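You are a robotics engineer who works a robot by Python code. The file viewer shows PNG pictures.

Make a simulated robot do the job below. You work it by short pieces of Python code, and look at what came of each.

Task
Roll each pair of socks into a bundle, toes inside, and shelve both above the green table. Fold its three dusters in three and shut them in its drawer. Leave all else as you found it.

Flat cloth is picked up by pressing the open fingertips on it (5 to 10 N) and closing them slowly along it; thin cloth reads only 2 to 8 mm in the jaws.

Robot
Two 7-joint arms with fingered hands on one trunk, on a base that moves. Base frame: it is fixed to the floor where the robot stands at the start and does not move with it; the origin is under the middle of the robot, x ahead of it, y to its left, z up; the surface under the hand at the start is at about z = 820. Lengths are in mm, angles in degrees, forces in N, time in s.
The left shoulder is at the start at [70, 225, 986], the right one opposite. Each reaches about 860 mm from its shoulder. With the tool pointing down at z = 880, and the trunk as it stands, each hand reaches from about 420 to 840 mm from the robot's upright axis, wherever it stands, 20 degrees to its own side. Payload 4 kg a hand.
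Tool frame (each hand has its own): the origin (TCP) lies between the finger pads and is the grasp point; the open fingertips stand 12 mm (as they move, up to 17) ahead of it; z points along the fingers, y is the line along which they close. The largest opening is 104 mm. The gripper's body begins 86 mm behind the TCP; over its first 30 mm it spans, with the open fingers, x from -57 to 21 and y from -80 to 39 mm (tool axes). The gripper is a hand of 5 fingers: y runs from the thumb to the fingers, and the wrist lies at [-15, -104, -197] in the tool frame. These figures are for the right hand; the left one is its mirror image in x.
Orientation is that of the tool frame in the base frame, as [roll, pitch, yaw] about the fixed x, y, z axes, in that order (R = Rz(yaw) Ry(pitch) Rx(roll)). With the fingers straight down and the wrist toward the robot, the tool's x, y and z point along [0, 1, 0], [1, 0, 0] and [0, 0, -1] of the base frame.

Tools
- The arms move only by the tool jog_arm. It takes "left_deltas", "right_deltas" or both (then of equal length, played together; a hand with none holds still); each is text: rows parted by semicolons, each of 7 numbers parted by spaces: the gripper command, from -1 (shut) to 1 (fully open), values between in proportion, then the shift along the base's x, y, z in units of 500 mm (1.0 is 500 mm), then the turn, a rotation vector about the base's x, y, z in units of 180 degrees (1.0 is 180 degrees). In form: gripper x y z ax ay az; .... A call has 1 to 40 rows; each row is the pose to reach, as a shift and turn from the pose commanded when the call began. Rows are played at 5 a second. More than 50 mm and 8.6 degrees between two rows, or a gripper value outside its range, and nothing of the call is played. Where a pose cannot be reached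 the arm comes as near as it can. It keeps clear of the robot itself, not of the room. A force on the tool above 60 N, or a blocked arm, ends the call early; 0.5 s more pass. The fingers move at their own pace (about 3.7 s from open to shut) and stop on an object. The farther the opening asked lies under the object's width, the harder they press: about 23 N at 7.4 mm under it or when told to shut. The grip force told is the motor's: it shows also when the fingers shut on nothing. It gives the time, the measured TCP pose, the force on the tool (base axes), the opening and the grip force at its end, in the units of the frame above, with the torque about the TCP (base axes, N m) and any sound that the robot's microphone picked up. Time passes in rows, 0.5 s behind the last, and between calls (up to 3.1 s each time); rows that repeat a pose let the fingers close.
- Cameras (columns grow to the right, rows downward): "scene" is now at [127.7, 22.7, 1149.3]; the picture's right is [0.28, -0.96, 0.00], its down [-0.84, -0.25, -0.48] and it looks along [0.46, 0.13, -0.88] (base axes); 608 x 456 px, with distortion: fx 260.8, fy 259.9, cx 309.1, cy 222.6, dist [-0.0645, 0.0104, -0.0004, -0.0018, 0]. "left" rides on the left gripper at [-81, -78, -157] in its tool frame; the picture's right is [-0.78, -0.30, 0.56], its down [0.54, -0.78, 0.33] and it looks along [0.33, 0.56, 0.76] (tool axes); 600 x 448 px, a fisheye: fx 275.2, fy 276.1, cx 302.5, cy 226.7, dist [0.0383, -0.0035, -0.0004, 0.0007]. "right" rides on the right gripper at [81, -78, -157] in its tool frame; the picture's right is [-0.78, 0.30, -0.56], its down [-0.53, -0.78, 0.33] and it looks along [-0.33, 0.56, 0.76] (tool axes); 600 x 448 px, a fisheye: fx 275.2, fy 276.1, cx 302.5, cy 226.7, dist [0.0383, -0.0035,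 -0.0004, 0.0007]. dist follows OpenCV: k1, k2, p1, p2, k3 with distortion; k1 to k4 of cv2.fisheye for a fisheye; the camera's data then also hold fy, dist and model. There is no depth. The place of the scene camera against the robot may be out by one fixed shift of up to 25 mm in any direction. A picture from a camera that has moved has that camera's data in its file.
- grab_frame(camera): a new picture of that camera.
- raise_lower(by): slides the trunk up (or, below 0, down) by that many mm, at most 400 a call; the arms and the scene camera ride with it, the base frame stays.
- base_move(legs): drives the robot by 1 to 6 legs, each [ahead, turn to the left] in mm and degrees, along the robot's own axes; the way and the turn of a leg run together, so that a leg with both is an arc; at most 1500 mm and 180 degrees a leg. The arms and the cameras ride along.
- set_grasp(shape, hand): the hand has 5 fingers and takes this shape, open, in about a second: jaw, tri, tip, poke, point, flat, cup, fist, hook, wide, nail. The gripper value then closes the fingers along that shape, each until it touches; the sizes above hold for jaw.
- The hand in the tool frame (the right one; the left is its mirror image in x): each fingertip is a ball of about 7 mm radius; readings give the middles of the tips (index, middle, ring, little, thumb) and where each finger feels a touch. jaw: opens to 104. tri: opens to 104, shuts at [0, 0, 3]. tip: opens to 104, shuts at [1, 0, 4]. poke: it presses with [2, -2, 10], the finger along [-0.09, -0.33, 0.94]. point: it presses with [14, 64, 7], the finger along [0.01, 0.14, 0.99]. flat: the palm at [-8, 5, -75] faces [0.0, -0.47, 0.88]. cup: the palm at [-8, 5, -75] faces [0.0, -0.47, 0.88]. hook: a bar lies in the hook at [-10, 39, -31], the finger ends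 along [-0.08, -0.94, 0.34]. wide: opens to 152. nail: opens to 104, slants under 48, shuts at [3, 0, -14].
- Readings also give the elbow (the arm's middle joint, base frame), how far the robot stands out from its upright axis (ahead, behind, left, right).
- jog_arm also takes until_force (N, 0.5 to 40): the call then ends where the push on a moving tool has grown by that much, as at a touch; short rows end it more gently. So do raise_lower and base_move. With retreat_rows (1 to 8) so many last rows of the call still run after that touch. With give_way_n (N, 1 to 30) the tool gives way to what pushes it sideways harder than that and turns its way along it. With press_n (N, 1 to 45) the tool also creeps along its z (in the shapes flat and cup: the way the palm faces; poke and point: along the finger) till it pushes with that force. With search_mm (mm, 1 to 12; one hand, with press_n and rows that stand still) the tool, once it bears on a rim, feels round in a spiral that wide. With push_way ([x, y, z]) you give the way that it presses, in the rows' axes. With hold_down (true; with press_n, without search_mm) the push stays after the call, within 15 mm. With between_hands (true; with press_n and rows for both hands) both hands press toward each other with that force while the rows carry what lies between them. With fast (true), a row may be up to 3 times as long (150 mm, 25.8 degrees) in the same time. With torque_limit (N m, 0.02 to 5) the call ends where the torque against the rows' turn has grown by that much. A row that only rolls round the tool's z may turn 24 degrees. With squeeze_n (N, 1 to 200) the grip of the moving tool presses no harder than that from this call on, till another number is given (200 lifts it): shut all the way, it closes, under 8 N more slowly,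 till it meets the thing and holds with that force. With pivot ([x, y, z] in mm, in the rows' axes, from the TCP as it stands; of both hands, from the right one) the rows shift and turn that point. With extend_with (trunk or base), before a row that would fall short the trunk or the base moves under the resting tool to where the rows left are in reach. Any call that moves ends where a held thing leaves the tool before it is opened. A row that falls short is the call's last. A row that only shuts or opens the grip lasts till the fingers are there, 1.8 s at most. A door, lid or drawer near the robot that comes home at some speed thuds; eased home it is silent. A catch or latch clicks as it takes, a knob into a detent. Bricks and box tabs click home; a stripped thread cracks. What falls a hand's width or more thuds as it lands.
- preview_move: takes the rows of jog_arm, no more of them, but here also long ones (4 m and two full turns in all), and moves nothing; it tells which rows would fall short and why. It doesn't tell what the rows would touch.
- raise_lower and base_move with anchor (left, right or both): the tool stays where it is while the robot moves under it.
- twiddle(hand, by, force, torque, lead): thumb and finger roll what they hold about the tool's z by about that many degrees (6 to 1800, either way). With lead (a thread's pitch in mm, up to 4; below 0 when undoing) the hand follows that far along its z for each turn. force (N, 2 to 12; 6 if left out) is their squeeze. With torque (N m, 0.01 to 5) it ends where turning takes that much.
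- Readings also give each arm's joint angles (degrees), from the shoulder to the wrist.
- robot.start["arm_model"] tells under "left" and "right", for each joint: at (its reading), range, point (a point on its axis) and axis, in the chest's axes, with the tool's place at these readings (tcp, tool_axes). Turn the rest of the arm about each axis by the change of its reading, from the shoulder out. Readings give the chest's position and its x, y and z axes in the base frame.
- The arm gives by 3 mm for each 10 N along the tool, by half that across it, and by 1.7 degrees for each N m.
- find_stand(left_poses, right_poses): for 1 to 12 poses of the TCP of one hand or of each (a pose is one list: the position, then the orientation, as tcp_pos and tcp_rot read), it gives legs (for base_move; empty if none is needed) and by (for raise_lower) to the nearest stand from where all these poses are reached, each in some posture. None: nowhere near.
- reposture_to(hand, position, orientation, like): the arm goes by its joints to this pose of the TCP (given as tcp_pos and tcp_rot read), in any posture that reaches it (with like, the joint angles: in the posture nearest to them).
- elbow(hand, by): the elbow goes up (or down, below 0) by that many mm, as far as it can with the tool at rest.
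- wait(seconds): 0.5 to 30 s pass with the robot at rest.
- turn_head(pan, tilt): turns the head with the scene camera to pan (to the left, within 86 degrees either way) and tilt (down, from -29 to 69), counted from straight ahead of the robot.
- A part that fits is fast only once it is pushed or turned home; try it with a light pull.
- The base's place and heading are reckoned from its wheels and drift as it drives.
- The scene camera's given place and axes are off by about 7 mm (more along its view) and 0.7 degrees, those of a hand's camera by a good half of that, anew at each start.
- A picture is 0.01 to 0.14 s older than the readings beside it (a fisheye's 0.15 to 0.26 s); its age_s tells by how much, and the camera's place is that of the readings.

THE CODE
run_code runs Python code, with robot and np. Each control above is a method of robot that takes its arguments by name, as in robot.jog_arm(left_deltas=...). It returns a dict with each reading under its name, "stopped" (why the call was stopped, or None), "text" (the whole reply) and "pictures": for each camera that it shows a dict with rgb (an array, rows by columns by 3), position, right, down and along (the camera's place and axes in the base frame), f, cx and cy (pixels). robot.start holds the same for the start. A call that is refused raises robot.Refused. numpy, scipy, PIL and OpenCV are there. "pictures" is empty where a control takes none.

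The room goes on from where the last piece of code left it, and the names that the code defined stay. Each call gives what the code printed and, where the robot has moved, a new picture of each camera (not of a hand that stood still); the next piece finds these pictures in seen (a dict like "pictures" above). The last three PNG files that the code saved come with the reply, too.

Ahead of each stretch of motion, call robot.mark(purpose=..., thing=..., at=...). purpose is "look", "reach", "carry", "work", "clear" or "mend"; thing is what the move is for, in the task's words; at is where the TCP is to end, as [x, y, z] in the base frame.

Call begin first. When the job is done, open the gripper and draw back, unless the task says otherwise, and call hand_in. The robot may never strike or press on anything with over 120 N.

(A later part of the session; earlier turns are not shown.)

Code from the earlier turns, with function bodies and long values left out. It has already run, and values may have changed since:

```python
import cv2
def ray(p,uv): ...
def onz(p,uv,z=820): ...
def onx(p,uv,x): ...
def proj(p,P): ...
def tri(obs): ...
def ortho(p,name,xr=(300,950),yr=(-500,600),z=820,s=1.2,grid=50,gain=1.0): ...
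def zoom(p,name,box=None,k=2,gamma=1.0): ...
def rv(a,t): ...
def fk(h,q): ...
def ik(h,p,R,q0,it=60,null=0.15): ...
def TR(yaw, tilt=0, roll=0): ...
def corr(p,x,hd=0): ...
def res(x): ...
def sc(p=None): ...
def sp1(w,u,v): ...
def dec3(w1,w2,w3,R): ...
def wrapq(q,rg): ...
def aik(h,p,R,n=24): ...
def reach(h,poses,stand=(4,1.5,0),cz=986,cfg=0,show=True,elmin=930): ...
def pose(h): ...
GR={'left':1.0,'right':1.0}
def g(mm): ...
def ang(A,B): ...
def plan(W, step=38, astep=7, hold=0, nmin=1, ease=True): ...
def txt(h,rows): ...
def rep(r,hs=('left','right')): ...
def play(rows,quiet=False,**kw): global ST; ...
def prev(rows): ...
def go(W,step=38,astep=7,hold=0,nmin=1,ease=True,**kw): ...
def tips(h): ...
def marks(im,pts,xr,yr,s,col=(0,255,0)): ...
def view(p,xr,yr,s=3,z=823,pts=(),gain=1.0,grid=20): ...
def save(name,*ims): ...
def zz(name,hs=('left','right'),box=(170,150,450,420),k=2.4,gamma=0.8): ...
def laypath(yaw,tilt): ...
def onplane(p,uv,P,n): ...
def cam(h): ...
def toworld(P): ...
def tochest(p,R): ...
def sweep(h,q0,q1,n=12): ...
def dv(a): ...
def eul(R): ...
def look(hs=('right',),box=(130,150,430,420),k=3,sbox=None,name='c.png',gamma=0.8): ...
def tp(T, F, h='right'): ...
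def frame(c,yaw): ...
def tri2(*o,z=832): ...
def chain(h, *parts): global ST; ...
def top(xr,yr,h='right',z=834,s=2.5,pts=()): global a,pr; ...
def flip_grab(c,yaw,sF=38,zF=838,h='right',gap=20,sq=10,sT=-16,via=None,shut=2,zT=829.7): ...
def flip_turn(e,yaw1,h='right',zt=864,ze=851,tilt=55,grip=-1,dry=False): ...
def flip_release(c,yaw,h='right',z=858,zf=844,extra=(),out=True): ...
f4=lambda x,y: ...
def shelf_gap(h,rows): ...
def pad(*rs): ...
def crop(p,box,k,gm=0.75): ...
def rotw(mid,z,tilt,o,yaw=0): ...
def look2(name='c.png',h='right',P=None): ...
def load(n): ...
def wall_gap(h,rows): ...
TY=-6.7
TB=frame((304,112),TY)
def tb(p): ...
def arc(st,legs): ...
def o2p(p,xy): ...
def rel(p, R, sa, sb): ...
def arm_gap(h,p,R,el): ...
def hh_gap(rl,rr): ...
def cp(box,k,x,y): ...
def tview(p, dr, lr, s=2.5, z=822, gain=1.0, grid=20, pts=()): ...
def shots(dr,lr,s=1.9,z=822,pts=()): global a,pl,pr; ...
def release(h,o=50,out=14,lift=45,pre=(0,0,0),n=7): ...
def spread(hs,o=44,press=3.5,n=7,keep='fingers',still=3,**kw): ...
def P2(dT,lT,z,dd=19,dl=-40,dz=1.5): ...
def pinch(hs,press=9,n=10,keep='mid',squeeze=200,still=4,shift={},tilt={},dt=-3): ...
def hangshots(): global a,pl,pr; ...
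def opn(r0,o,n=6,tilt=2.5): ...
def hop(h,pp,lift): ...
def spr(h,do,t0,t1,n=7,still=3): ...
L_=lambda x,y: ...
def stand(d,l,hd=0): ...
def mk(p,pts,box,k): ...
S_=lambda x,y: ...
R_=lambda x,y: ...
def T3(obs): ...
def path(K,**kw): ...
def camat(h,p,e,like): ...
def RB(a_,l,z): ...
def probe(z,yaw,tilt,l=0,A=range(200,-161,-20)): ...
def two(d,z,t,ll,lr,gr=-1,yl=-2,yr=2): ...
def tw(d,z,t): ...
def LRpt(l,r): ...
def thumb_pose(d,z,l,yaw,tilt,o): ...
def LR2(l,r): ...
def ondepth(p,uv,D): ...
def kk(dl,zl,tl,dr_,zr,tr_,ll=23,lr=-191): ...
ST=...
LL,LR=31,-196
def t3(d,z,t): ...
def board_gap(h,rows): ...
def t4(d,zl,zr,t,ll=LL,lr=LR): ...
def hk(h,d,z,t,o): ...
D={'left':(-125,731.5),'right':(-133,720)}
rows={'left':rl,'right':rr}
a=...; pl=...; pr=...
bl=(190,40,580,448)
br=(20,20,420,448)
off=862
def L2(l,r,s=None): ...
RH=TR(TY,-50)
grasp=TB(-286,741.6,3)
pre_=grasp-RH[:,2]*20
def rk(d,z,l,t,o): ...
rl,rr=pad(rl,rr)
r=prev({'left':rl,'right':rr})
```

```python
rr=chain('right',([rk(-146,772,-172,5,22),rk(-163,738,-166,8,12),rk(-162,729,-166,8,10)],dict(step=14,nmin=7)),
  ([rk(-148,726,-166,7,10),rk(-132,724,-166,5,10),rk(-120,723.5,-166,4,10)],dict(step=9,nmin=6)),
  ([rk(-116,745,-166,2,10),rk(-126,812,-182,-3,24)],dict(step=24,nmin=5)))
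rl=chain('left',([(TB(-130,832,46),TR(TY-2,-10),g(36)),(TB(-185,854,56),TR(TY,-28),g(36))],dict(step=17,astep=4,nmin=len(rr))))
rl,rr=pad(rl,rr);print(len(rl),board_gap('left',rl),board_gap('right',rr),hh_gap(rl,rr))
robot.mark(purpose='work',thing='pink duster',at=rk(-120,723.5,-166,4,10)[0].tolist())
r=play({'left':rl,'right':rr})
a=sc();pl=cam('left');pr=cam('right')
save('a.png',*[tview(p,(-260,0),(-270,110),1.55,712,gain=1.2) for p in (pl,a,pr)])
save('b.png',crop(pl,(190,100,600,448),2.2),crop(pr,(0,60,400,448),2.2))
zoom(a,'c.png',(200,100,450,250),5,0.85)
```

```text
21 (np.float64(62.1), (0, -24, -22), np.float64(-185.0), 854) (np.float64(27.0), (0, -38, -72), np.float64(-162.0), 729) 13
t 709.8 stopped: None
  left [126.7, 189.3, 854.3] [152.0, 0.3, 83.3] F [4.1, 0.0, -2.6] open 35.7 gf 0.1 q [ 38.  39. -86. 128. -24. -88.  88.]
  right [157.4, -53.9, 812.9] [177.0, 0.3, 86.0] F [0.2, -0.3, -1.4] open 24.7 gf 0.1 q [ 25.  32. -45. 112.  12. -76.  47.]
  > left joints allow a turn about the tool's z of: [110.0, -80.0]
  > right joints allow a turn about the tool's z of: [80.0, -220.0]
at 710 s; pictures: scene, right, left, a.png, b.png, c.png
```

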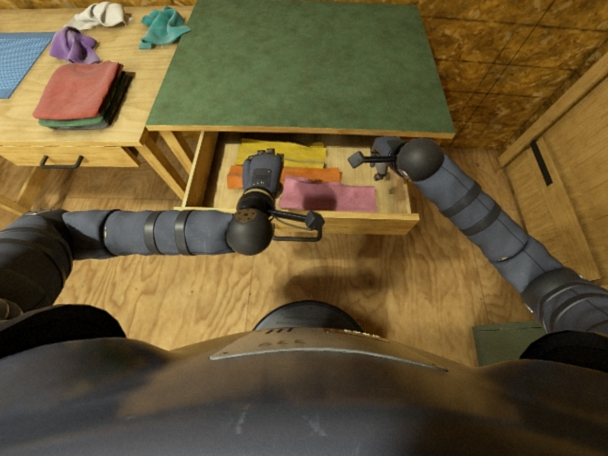

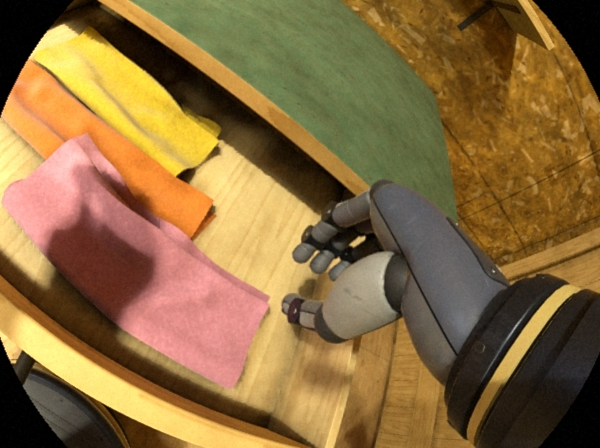

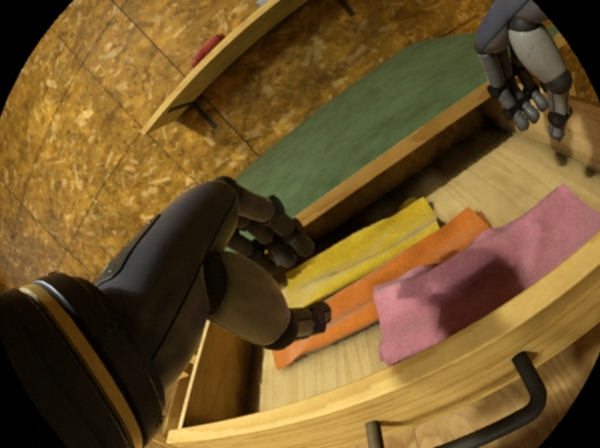

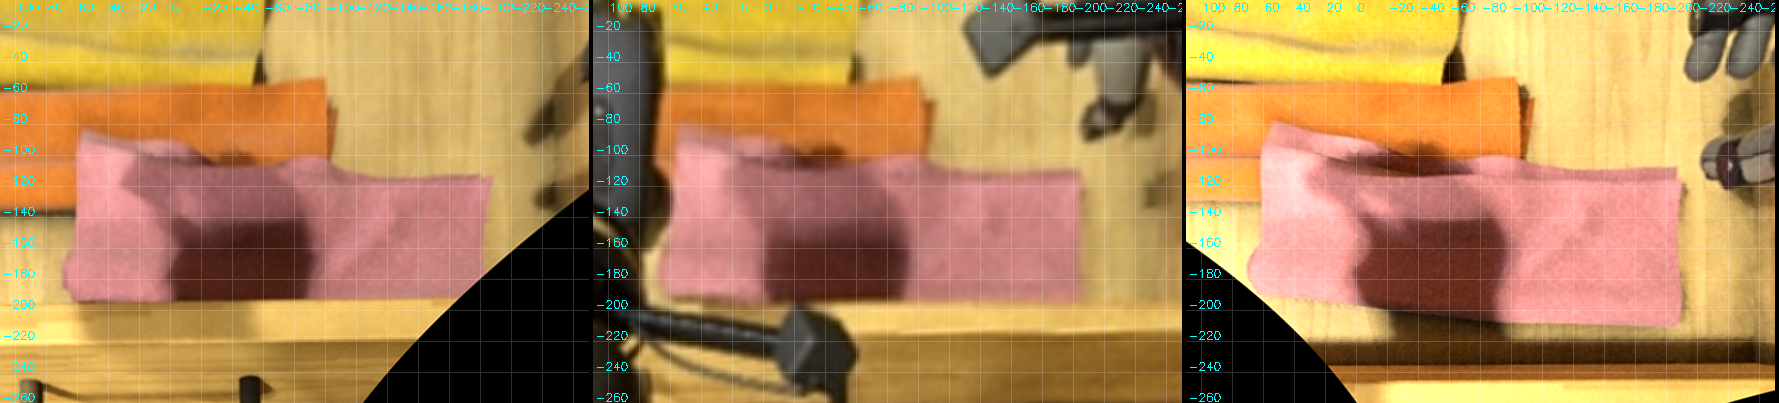

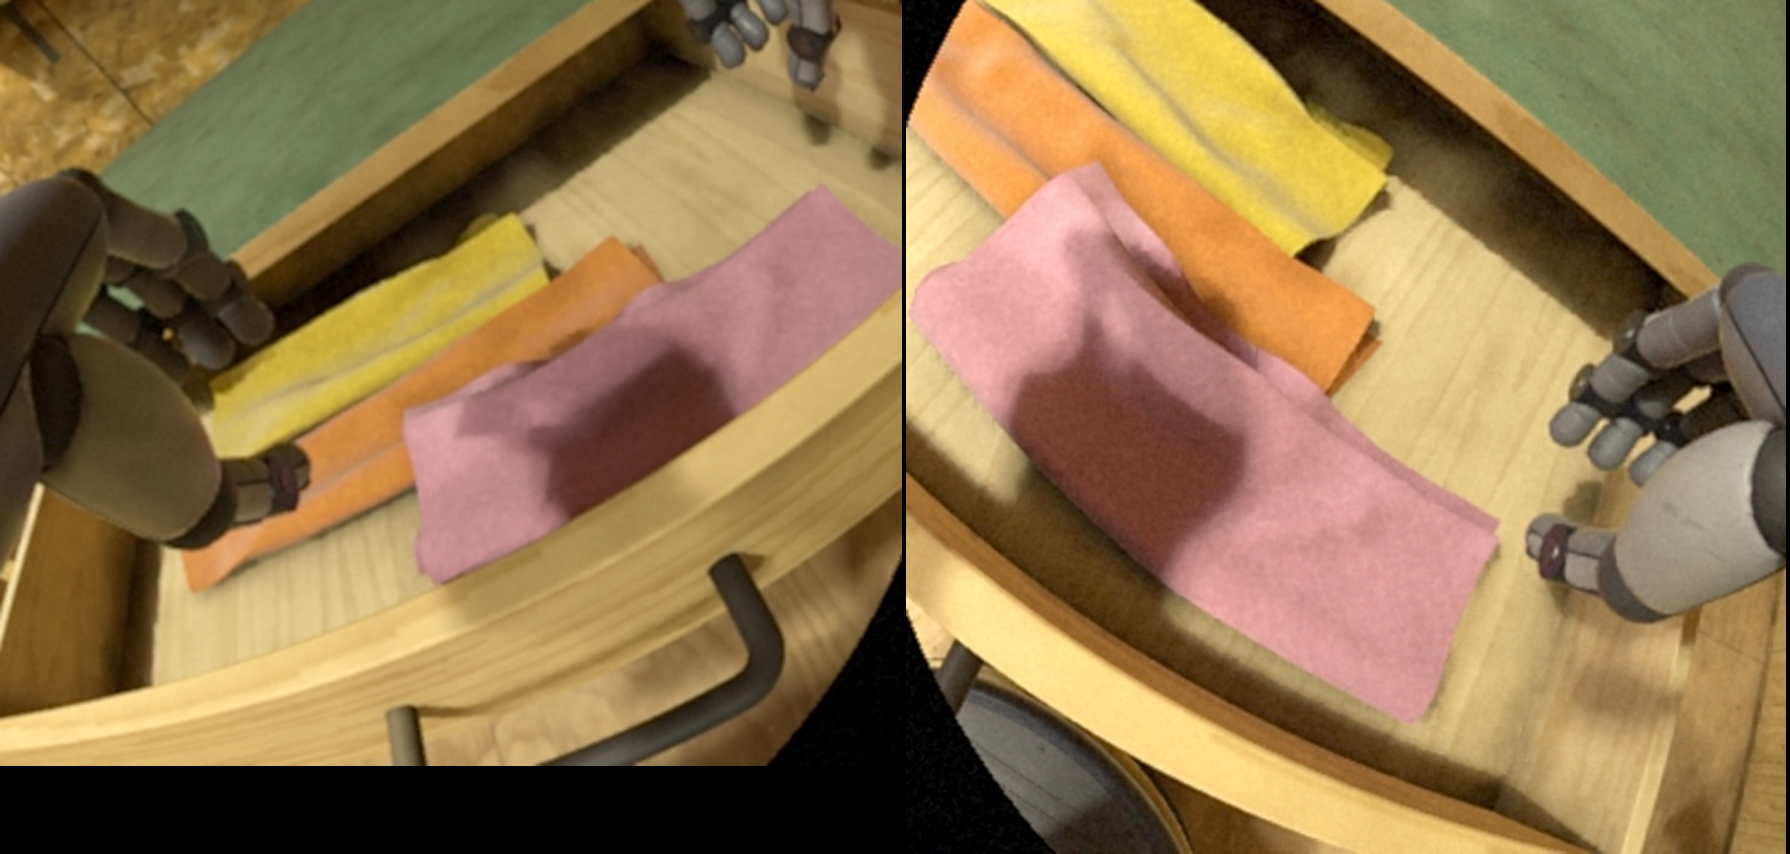

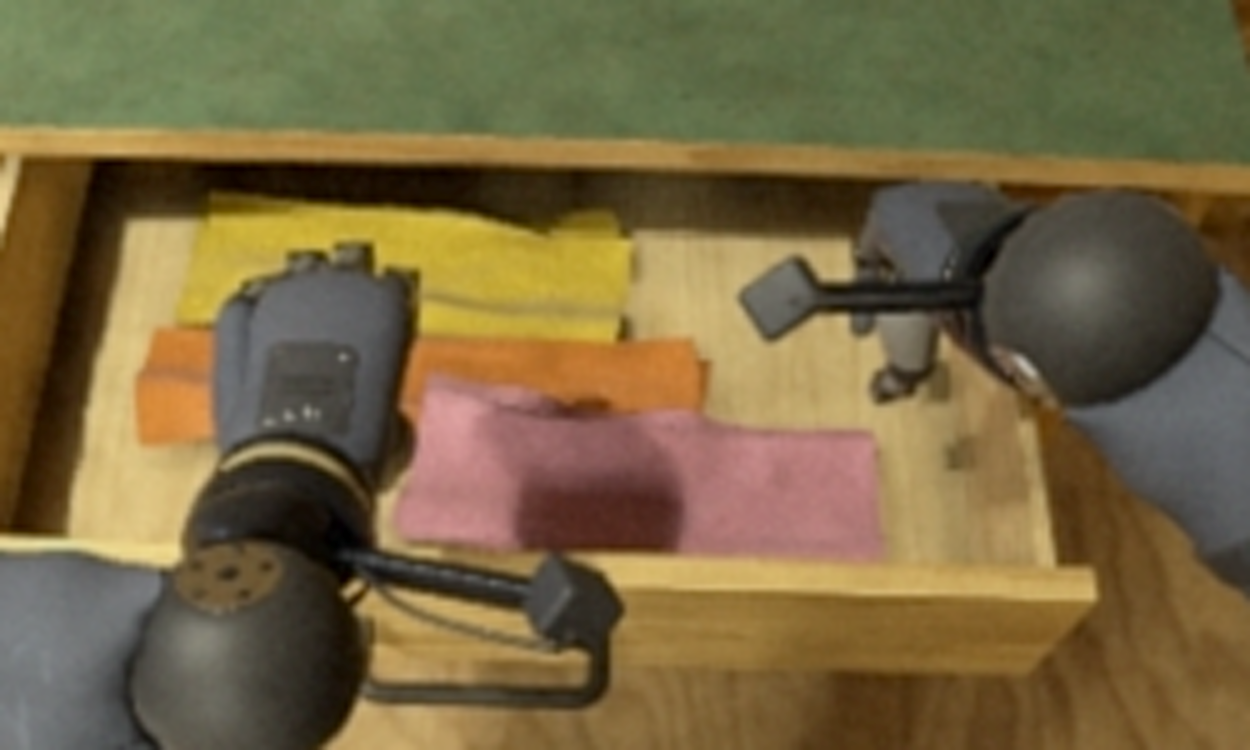

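```python
T3([(pl,cp((190,100),2.2,762,668)),(a,cp((200,100),5,596,692))])
T3([(pl,cp((190,100),2.2,728,568)),(pr,cp((0,60),2.2,962-906,655))])
for xy in [(700,704),(600,748)]: print(tb(onz(pl,np.array([cp((190,100),2.2,*xy)]),749)[0]))
for xy in [(420,690),(550,696)]: print(tb(onz(a,np.array([cp((200,100),5,*xy)]),749)[0]))
rl=chain('left',([(TB(-262,843,56),TR(TY,-46),g(36)),(TB(-304,792,20),RH,g(36)),(pre_+dv(TY+90)*2,RH,g(36))],dict(step=18,astep=5)))
rr=chain('right',([(TB(-135,850,-200),TR(TY+2,-7),g(36)),(TB(-160,905,-262),TR(TY,-14),g(60))],dict(step=18,astep=5,nmin=len(rl))))
rl,rr=pad(rl,rr)
print(board_gap('left',rl),board_gap('right',rr),hh_gap(rl,rr));r=prev({'left':rl,'right':rr})
push=chain('left',([(TB(-262,843,56),TR(TY,-46),g(36)),(TB(-304,792,20),RH,g(36)),(pre_,RH,g(36)),(grasp,RH,-1),(TB(-24,741,3),RH,-1)],dict(step=30,astep=6)))
r=prev({'left':push})
```

```text
[-295.   -43.7] 760 [1.3, 1.3]
[-263.7  -48.5] 758 [2.1, 2.1]
[-294.4  -22.8]
[-294.4    9.2]
[-292.7   41.7]
[-293.5  -22.7]
(np.float64(34.6), (0, -10, 2), np.float64(-270.2), 839) (np.float64(48.2), (-42, 10, -12), np.float64(-127.2), 818) 96
13 rows: every row is in reach
left fingertips at the last pose, as now bent (base frame): [[24.0, 144.0, 771.0], [26.0, 161.0, 771.0], [25.0, 178.0, 774.0], [18.0, 193.0, 783.0], [-8.0, 153.0, 733.0]]
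right fingertips at the last pose, as now bent (base frame): [[134.0, -125.0, 906.0], [133.0, -142.0, 905.0], [130.0, -159.0, 909.0], [127.0, -174.0, 921.0], [97.0, -127.0, 897.0]]
18 rows: every row is in reach
left fingertips at the last pose, as now bent (base frame): [[299.0, 109.0, 757.0], [301.0, 126.0, 757.0], [301.0, 144.0, 761.0], [294.0, 158.0, 769.0], [267.0, 119.0, 720.0]]
at 710 s; pictures: scene
```

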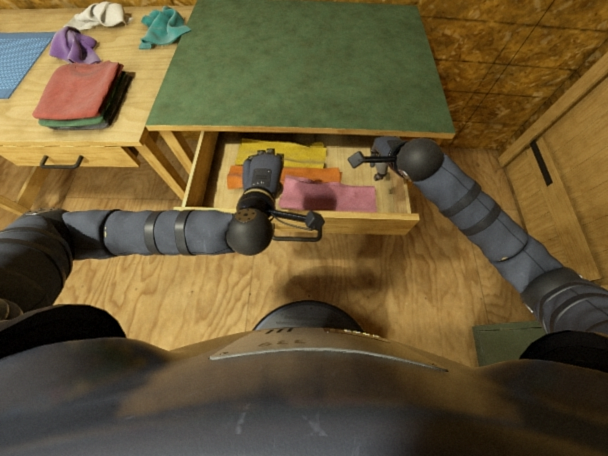

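```python
pl_old=pl
robot.mark(purpose='reach',thing='drawer',at=grasp.tolist())
r=play({'left':rl,'right':rr})
a=sc();pl=cam('left');pr=cam('right')
im=crop(pl,(150,100,600,448),2.6,0.7).copy()
for l in range(-40,70,10):
    u,v=proj(pl,TB(-293.5,749,l))[0];cv2.circle(im,(int((u-150+0.5)*2.6),int((v-100+0.5)*2.6)),3,(0,255,0),-1)
save('b.png',im);print(ST['left_elbow'])
```

```text
t 712.8 stopped: None
  left [5.1, 151.7, 753.6] [129.9, -0.1, 83.6] F [0.6, 1.2, -2.6] open 36.1 gf 0.1 q [  16.   25. -101.  101.  -73.  -97.  106.]
  right [114.7, -129.6, 904.5] [166.0, -0.4, 83.2] F [0.8, 1.0, 0.1] open 57.8 gf 0.0 q [ 16.  50. -33. 132.  14. -74.  52.]
  > left joints allow a turn about the tool's z of: [210.0, -110.0]
  > right joints allow a turn about the tool's z of: [80.0, -250.0]
[-140.0, 476.0, 903.0]
at 713 s; pictures: scene, right, left, b.png
```

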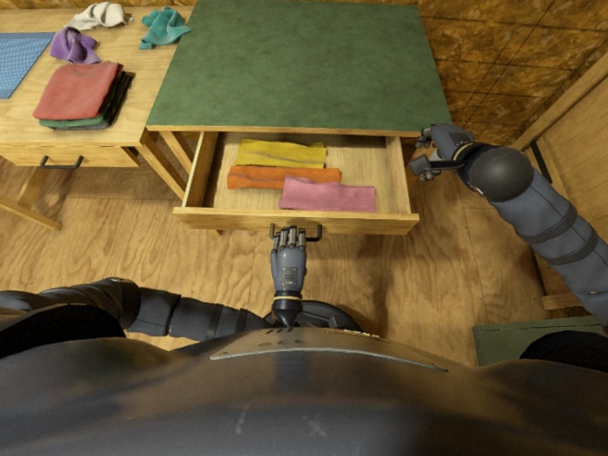

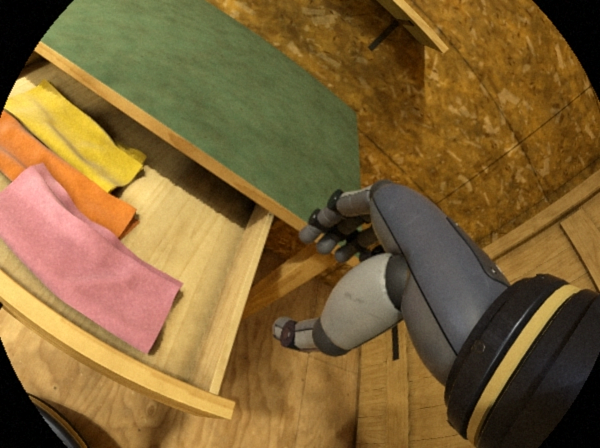

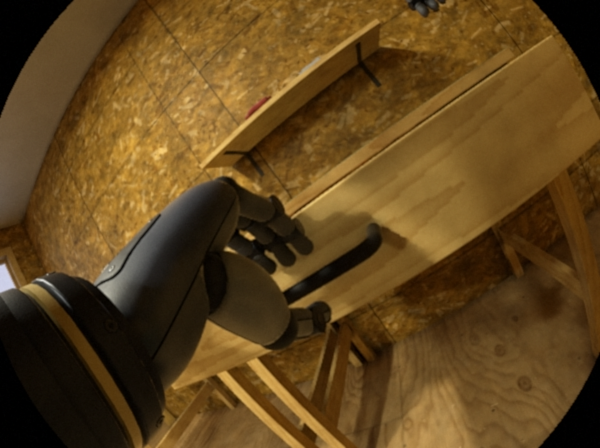

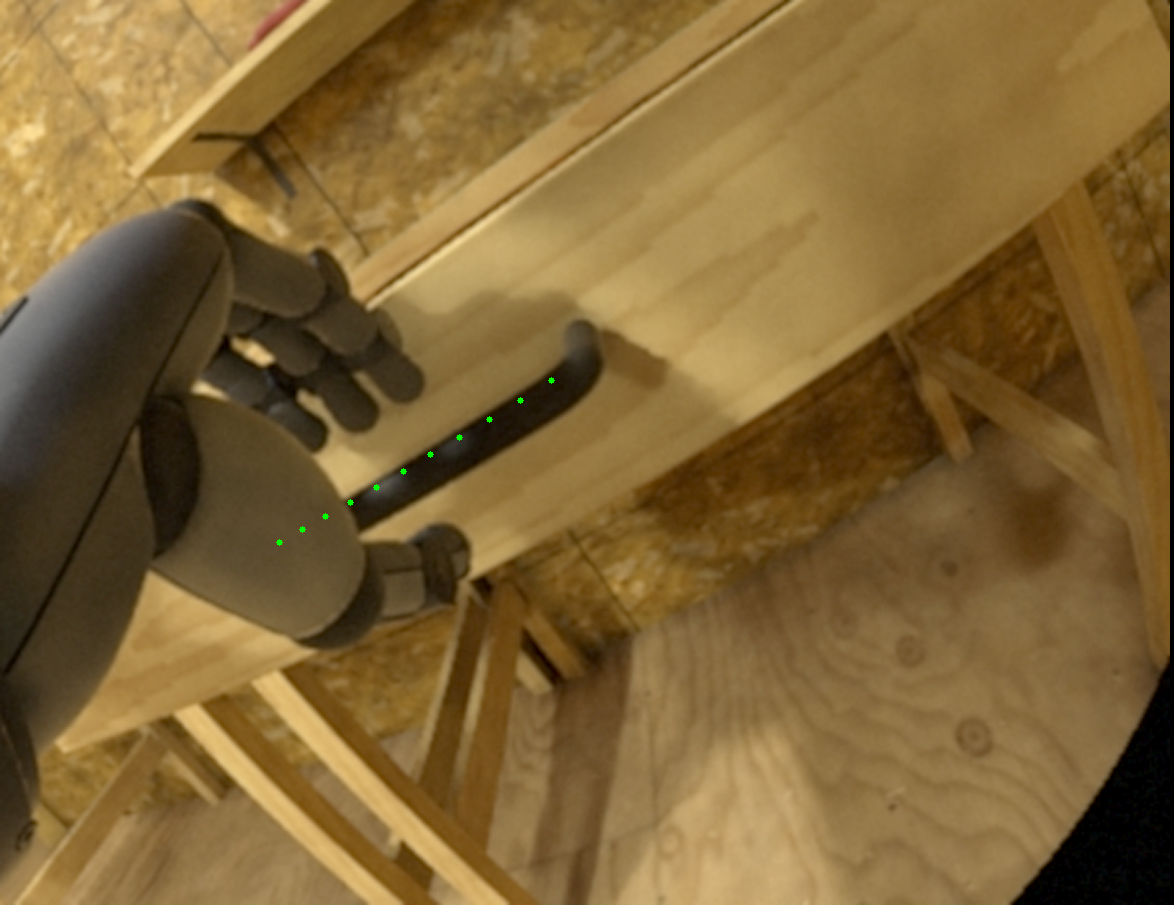

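```python
G0=TB(-287,741.4,5)
rl=chain('left',([(G0,RH,g(24))],dict(nmin=4,step=8)),([(G0,RH,-1)],dict(nmin=4,ease=False)))
robot.mark(purpose='reach',thing='drawer',at=G0.tolist())
r=play({'left':rl})
if not r['stopped'] and 5<ST['left_opening']<14:
    robot.mark(purpose='work',thing='drawer',at=TB(-28,741,5).tolist())
    r=go({'left':[(TB(-54,741.2,5),RH,-1)]},step=20)
    print(tb(pose('left')[0]),ST['left_elbow'])
    if not r['stopped']:
        r=go({'left':[(TB(-19,741,5),RH,-1)]},step=3,ease=False,until_force=11)
        print(tb(pose('left')[0]),ST['left_ft_force'])
a=sc();pl=cam('left');pr=cam('right')
save('b.png',crop(pl,(150,60,600,448),2.2,0.7),crop(pr,(0,40,400,448),2.1))
```

```text
t 716.4 stopped: None
  left [20.3, 150.6, 739.7] [130.0, -0.5, 82.9] F [-1.7, 1.7, -5.5] open 6.5 gf 23.0 q [  17.   24. -100.   98.  -72.  -94.  108.]
  > left_mean force: [0.23, 1.1, -3.31]
  > left_touch: [[-4.9, 3.6, -3.7], [10.3, 4.6, -5.6], -, [42.4, 7.4, -12.5], [-1.3, -2.7, -7.5]]
  > right_mean force: [0.38, 1.22, -0.16]
  > left joints allow a turn about the tool's z of: [220.0, -110.0]
t 718.0 stopped: stopped in row 4 (left hand): the held thing left the tool; the commanded pose is now the measured one
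  left [63.1, 145.1, 736.6] [129.6, 0.1, 83.1] F [-1.8, 0.7, -3.9] open 3.8 gf 22.7 q [ 20.  24. -98.  94. -68. -91. 111.]
  > left_touch: [-, -, -, [42.9, 3.9, -16.2], [0.1, -6.6, -18.8]]
  > left joints allow a turn about the tool's z of: [290.0, -110.0]
  > stopped in row 4 (left hand): the held thing left the tool; the commanded pose is now the measured one
[-243.1    4.8] [-117.0, 467.0, 909.0]
at 718 s; pictures: scene, left, b.png
```

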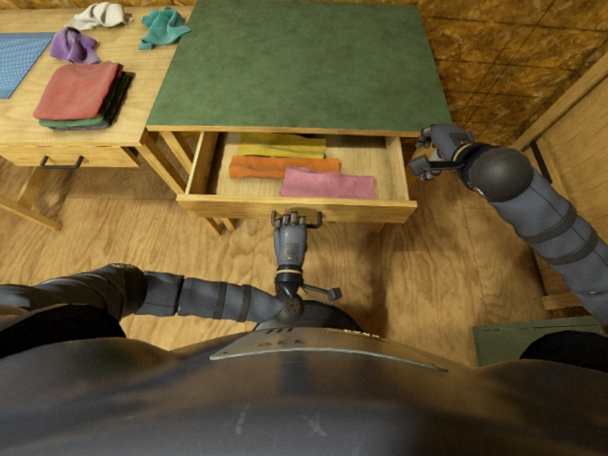

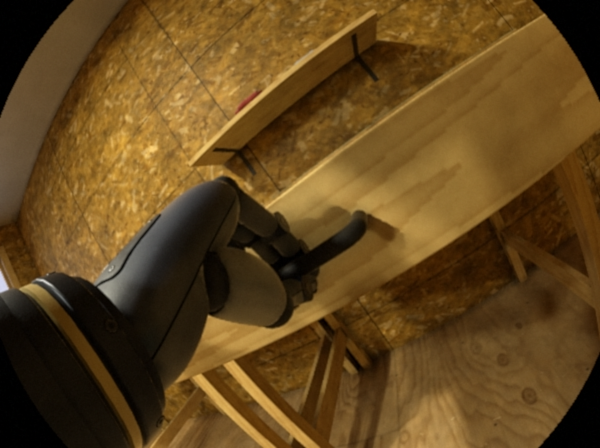

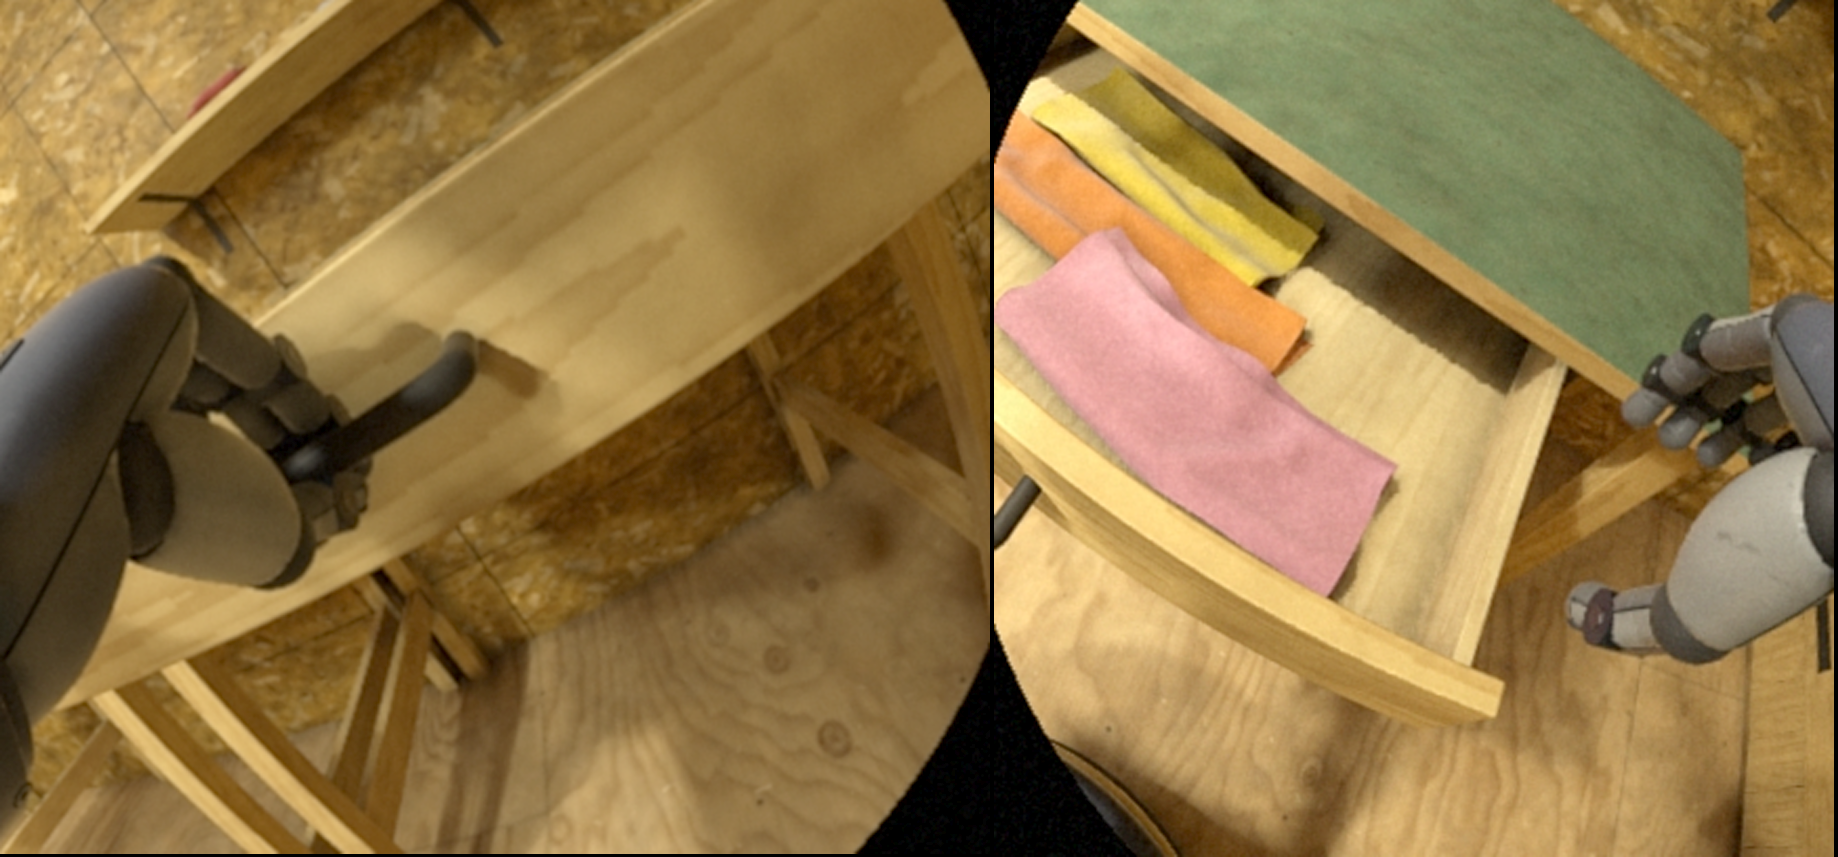

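```python
robot.mark(purpose='work',thing='drawer',at=TB(-16,738,5).tolist())
r=go({'left':[(TB(-46,738,5),RH,-1)]},step=16)
print(tb(pose('left')[0]),ST['left_elbow'])
if not r['stopped']:
    r=go({'left':[(TB(-4,738,5),RH,-1)]},step=3,ease=False,until_force=13)
    print(tb(pose('left')[0]),ST['left_ft_force'])
a=sc();pl=cam('left');pr=cam('right')
save('b.png',crop(pl,(150,60,600,448),2.2,0.7),crop(pr,(0,40,400,448),2.1))
```

```text
t 719.7 stopped: stopped in row 5 (left hand): the held thing left the tool; the commanded pose is now the measured one
  left [111.1, 139.5, 735.3] [129.6, 0.2, 83.2] F [-3.0, 1.0, -1.3] open 4.2 gf 23.1 q [ 24.  23. -94.  91. -65. -85. 112.]
  > left_touch: [-, -, -, [43.5, 4.8, -17.2], [-0.1, -6.2, -18.9]]
  > left joints allow a turn about the tool's z of: [300.0, -110.0]
  > stopped in row 5 (left hand): the held thing left the tool; the commanded pose is now the measured one
[-194.8    4.8] [-100.0, 461.0, 914.0]
at 720 s; pictures: scene, left, b.png
```

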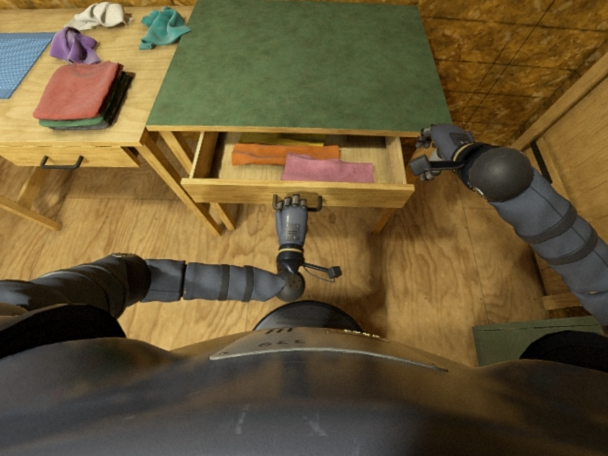

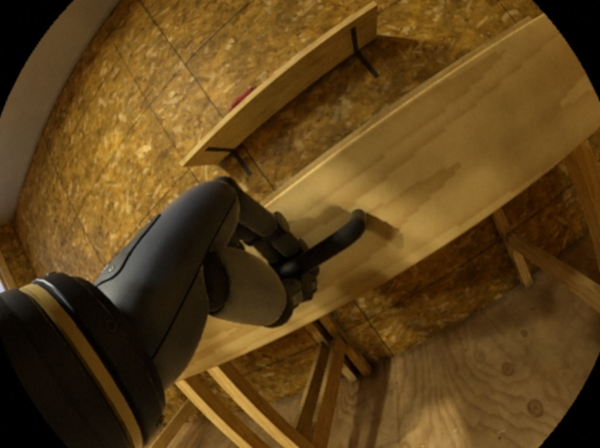

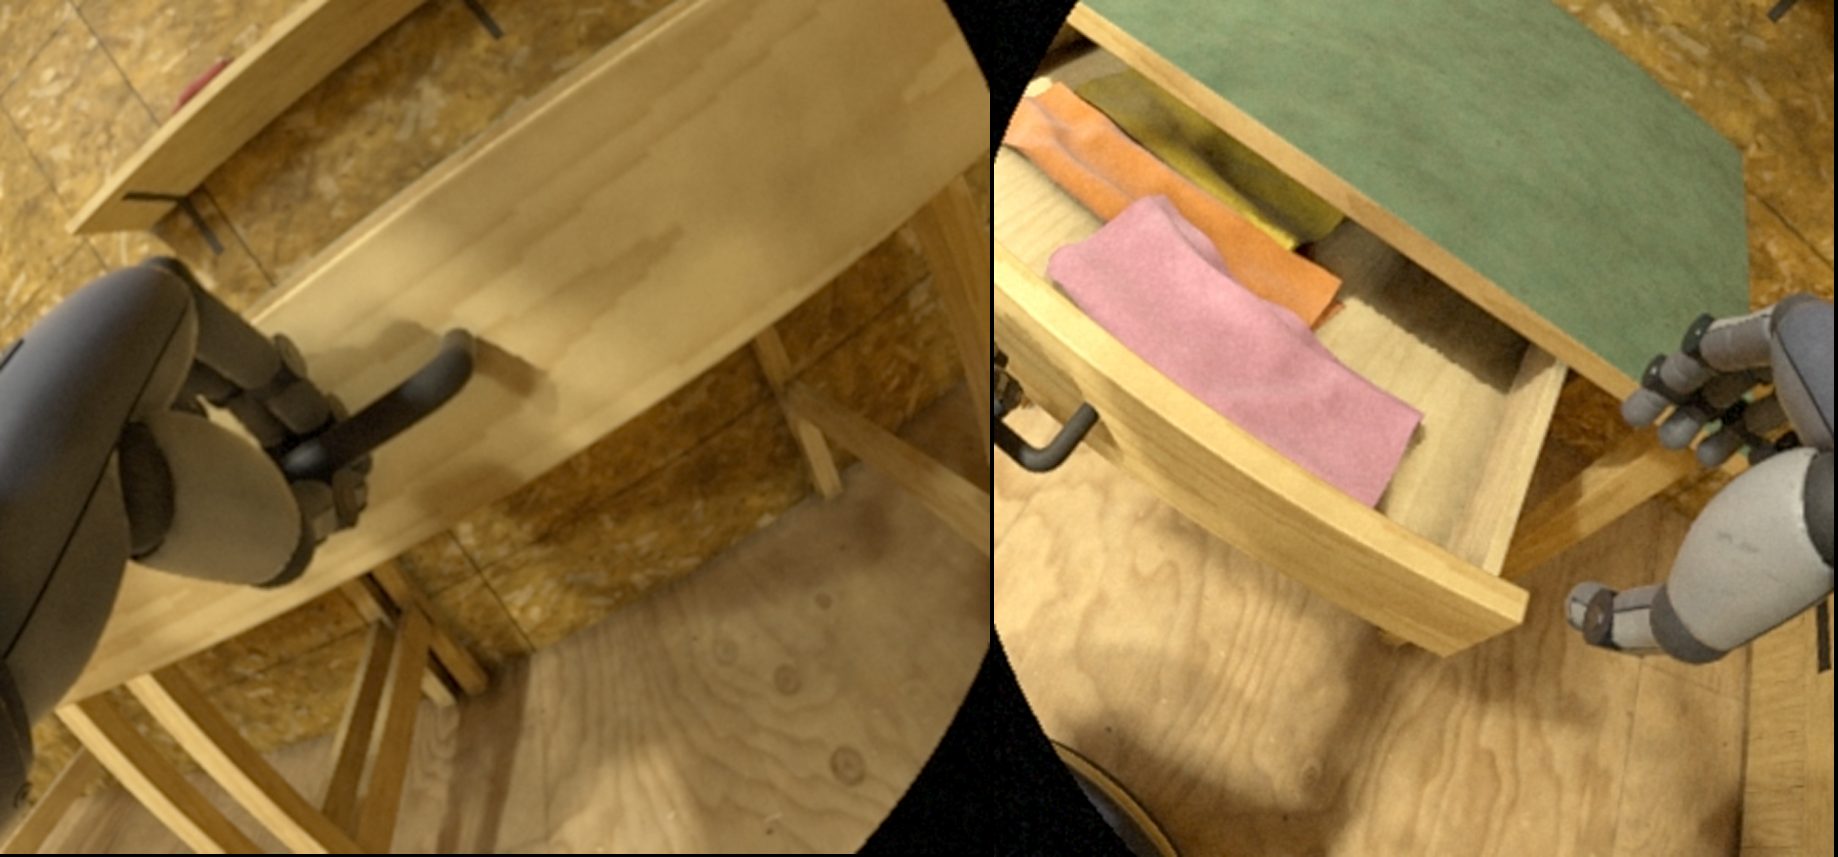

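```python
robot.mark(purpose='work',thing='drawer',at=TB(-20,738,5).tolist())
rl=chain('left',([(TB(-192,737,5),RH,g(22))],dict(nmin=3,ease=False)),([(TB(-48,738,5),RH,g(22))],dict(step=16)))
r=play({'left':rl})
print(tb(pose('left')[0]),ST['left_elbow'])
if not r['stopped']:
    r=go({'left':[(TB(-6,738,5),RH,g(22))]},step=3,ease=False,until_force=13)
    print(tb(pose('left')[0]),ST['left_ft_force'])
a=sc();pl=cam('left');pr=cam('right')
save('b.png',crop(pl,(150,60,600,448),2.2,0.7),crop(pr,(0,40,400,448),2.1))
```

```text
t 722.9 stopped: None
  left [253.7, 122.6, 737.9] [129.9, -0.1, 83.4] F [-7.0, 3.0, -5.4] open 22.8 gf 0.1 q [ 35.  17. -88.  72. -57. -69. 117.]
  > left_touch: [-, [11.0, 38.4, 0.0], -, -, -]
  > left joints allow a turn about the tool's z of: [120.0, -100.0]
[-51.2   4.7] [-44.0, 420.0, 937.0]
t 726.5 stopped: stopped in row 15 (left hand): the force on the tool changed by as much as was asked; the commanded pose now lies on the row's line, as far along as the tool got
  left [283.9, 118.6, 739.1] [129.2, 0.0, 83.6] F [-9.9, 4.9, -5.0] open 22.4 gf 0.1 q [ 37.  14. -87.  66. -57. -66. 120.]
  > left_touch: [-, [11.2, 37.2, 0.0], -, -, -]
  > left joints allow a turn about the tool's z of: [120.0, -90.0]
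  > heard: thud
  > stopped in row 15 (left hand): the force on the tool changed by as much as was asked; the commanded pose now lies on the row's line, as far along as the tool got
[-20.7   4.2] [-9.9, 4.9, -5.0]
at 726 s; pictures: scene, left, b.png
```

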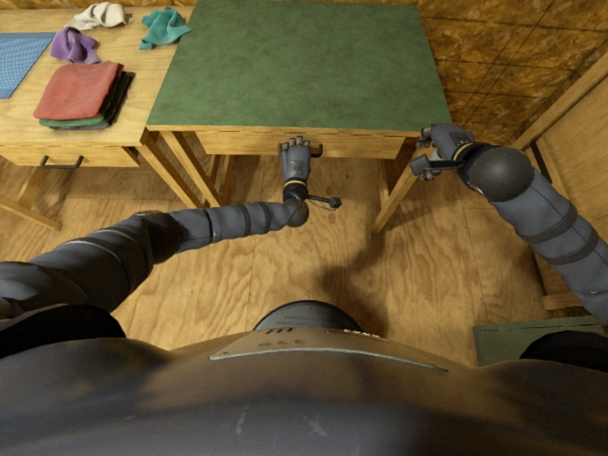

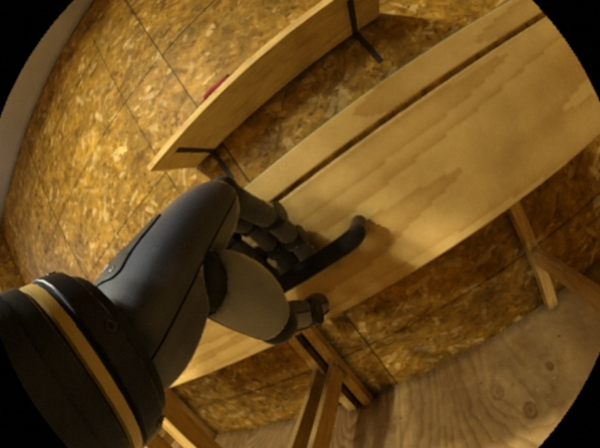

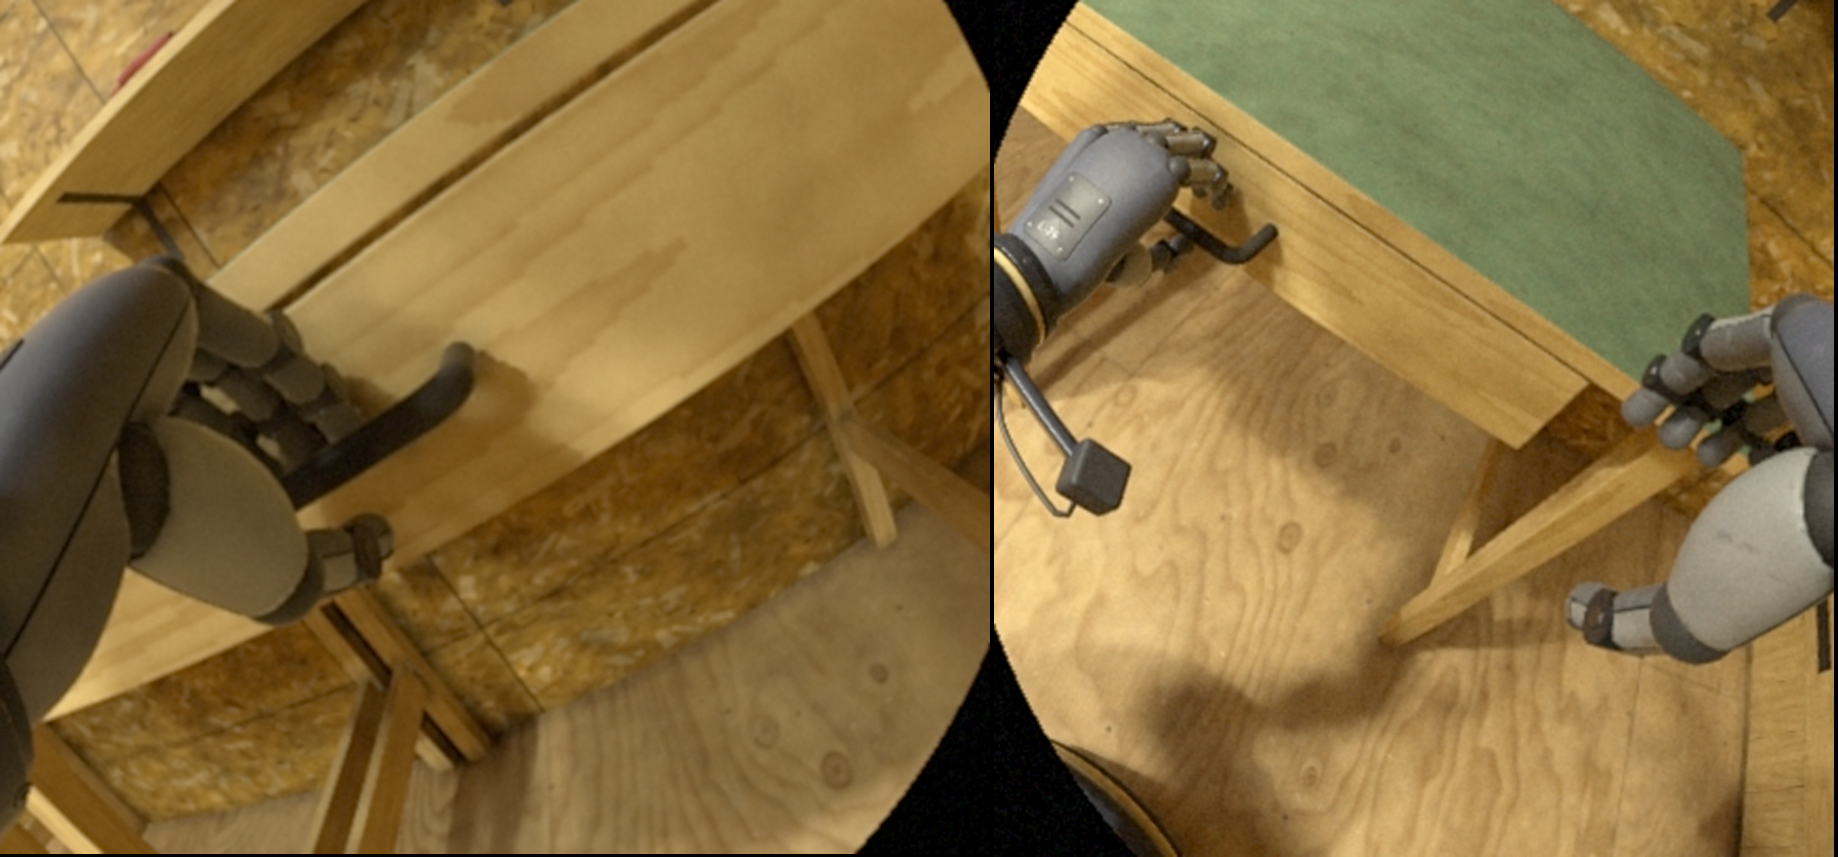

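```python
p,R=pose('left');z=RH[:,2];y=RH[:,1]
rl=chain('left',([(p-z*10-y*3.5,RH,g(28)),(p-z*30-y*3.5,RH,g(34)),(p-z*60-y*3.5,RH,g(44)),(TB(-125,822,35),TR(TY,-45),g(70)),(TB(-175,875,95),TR(TY,-38),1.0)],dict(step=15,astep=4)))
pr_,Rr_=pose('right');n=len(rl)
rr=[(pr_,Rr_,GR['right']+(1-GR['right'])*min(1,(i+1)/(n-3))) for i in range(n)]
r=prev({'left':rl,'right':rr});print(hh_gap(rl,rr))
if 'every row is in reach' in r['text']:
    robot.mark(purpose='clear',thing='drawer',at=rl[-1][0].tolist())
    r=play({'left':rl,'right':rr})
    a=sc();pl=cam('left');pr=cam('right')
    zoom(a,'c.png',(0,0,500,250),3,0.85)
    save('b.png',crop(pl,(100,0,600,448),1.9,0.7),crop(pr,(0,0,500,448),1.9))
    save('a.png',tview(a,(-120,40),(-320,320),2,746,grid=10))
```

```text
18 rows: every row is in reach
left fingertips at the last pose, as now bent (base frame): [[162.0, 219.0, 883.0], [164.0, 236.0, 883.0], [163.0, 253.0, 886.0], [160.0, 269.0, 897.0], [132.0, 229.0, 861.0]]
right fingertips at the last pose, as now bent (base frame): [[152.0, -128.0, 910.0], [150.0, -144.0, 910.0], [147.0, -161.0, 913.0], [144.0, -176.0, 925.0], [78.0, -126.0, 893.0]]
155
t 730.3 stopped: None
  left [145.6, 227.4, 874.7] [143.0, 0.1, 82.7] F [0.3, -2.0, -1.1] open 96.1 gf 0.1 q [ 34.  47. -83. 129. -35. -81.  91.]
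  right [114.5, -129.1, 904.8] [166.0, -0.3, 83.3] F [0.5, 0.5, -0.3] open 99.9 gf 0.1 q [ 16.  50. -33. 132.  14. -74.  52.]
  > left joints allow a turn about the tool's z of: [110.0, -100.0]
  > right joints allow a turn about the tool's z of: [80.0, -250.0]
at 732 s; pictures: scene, right, left, c.png, b.png, a.png
```

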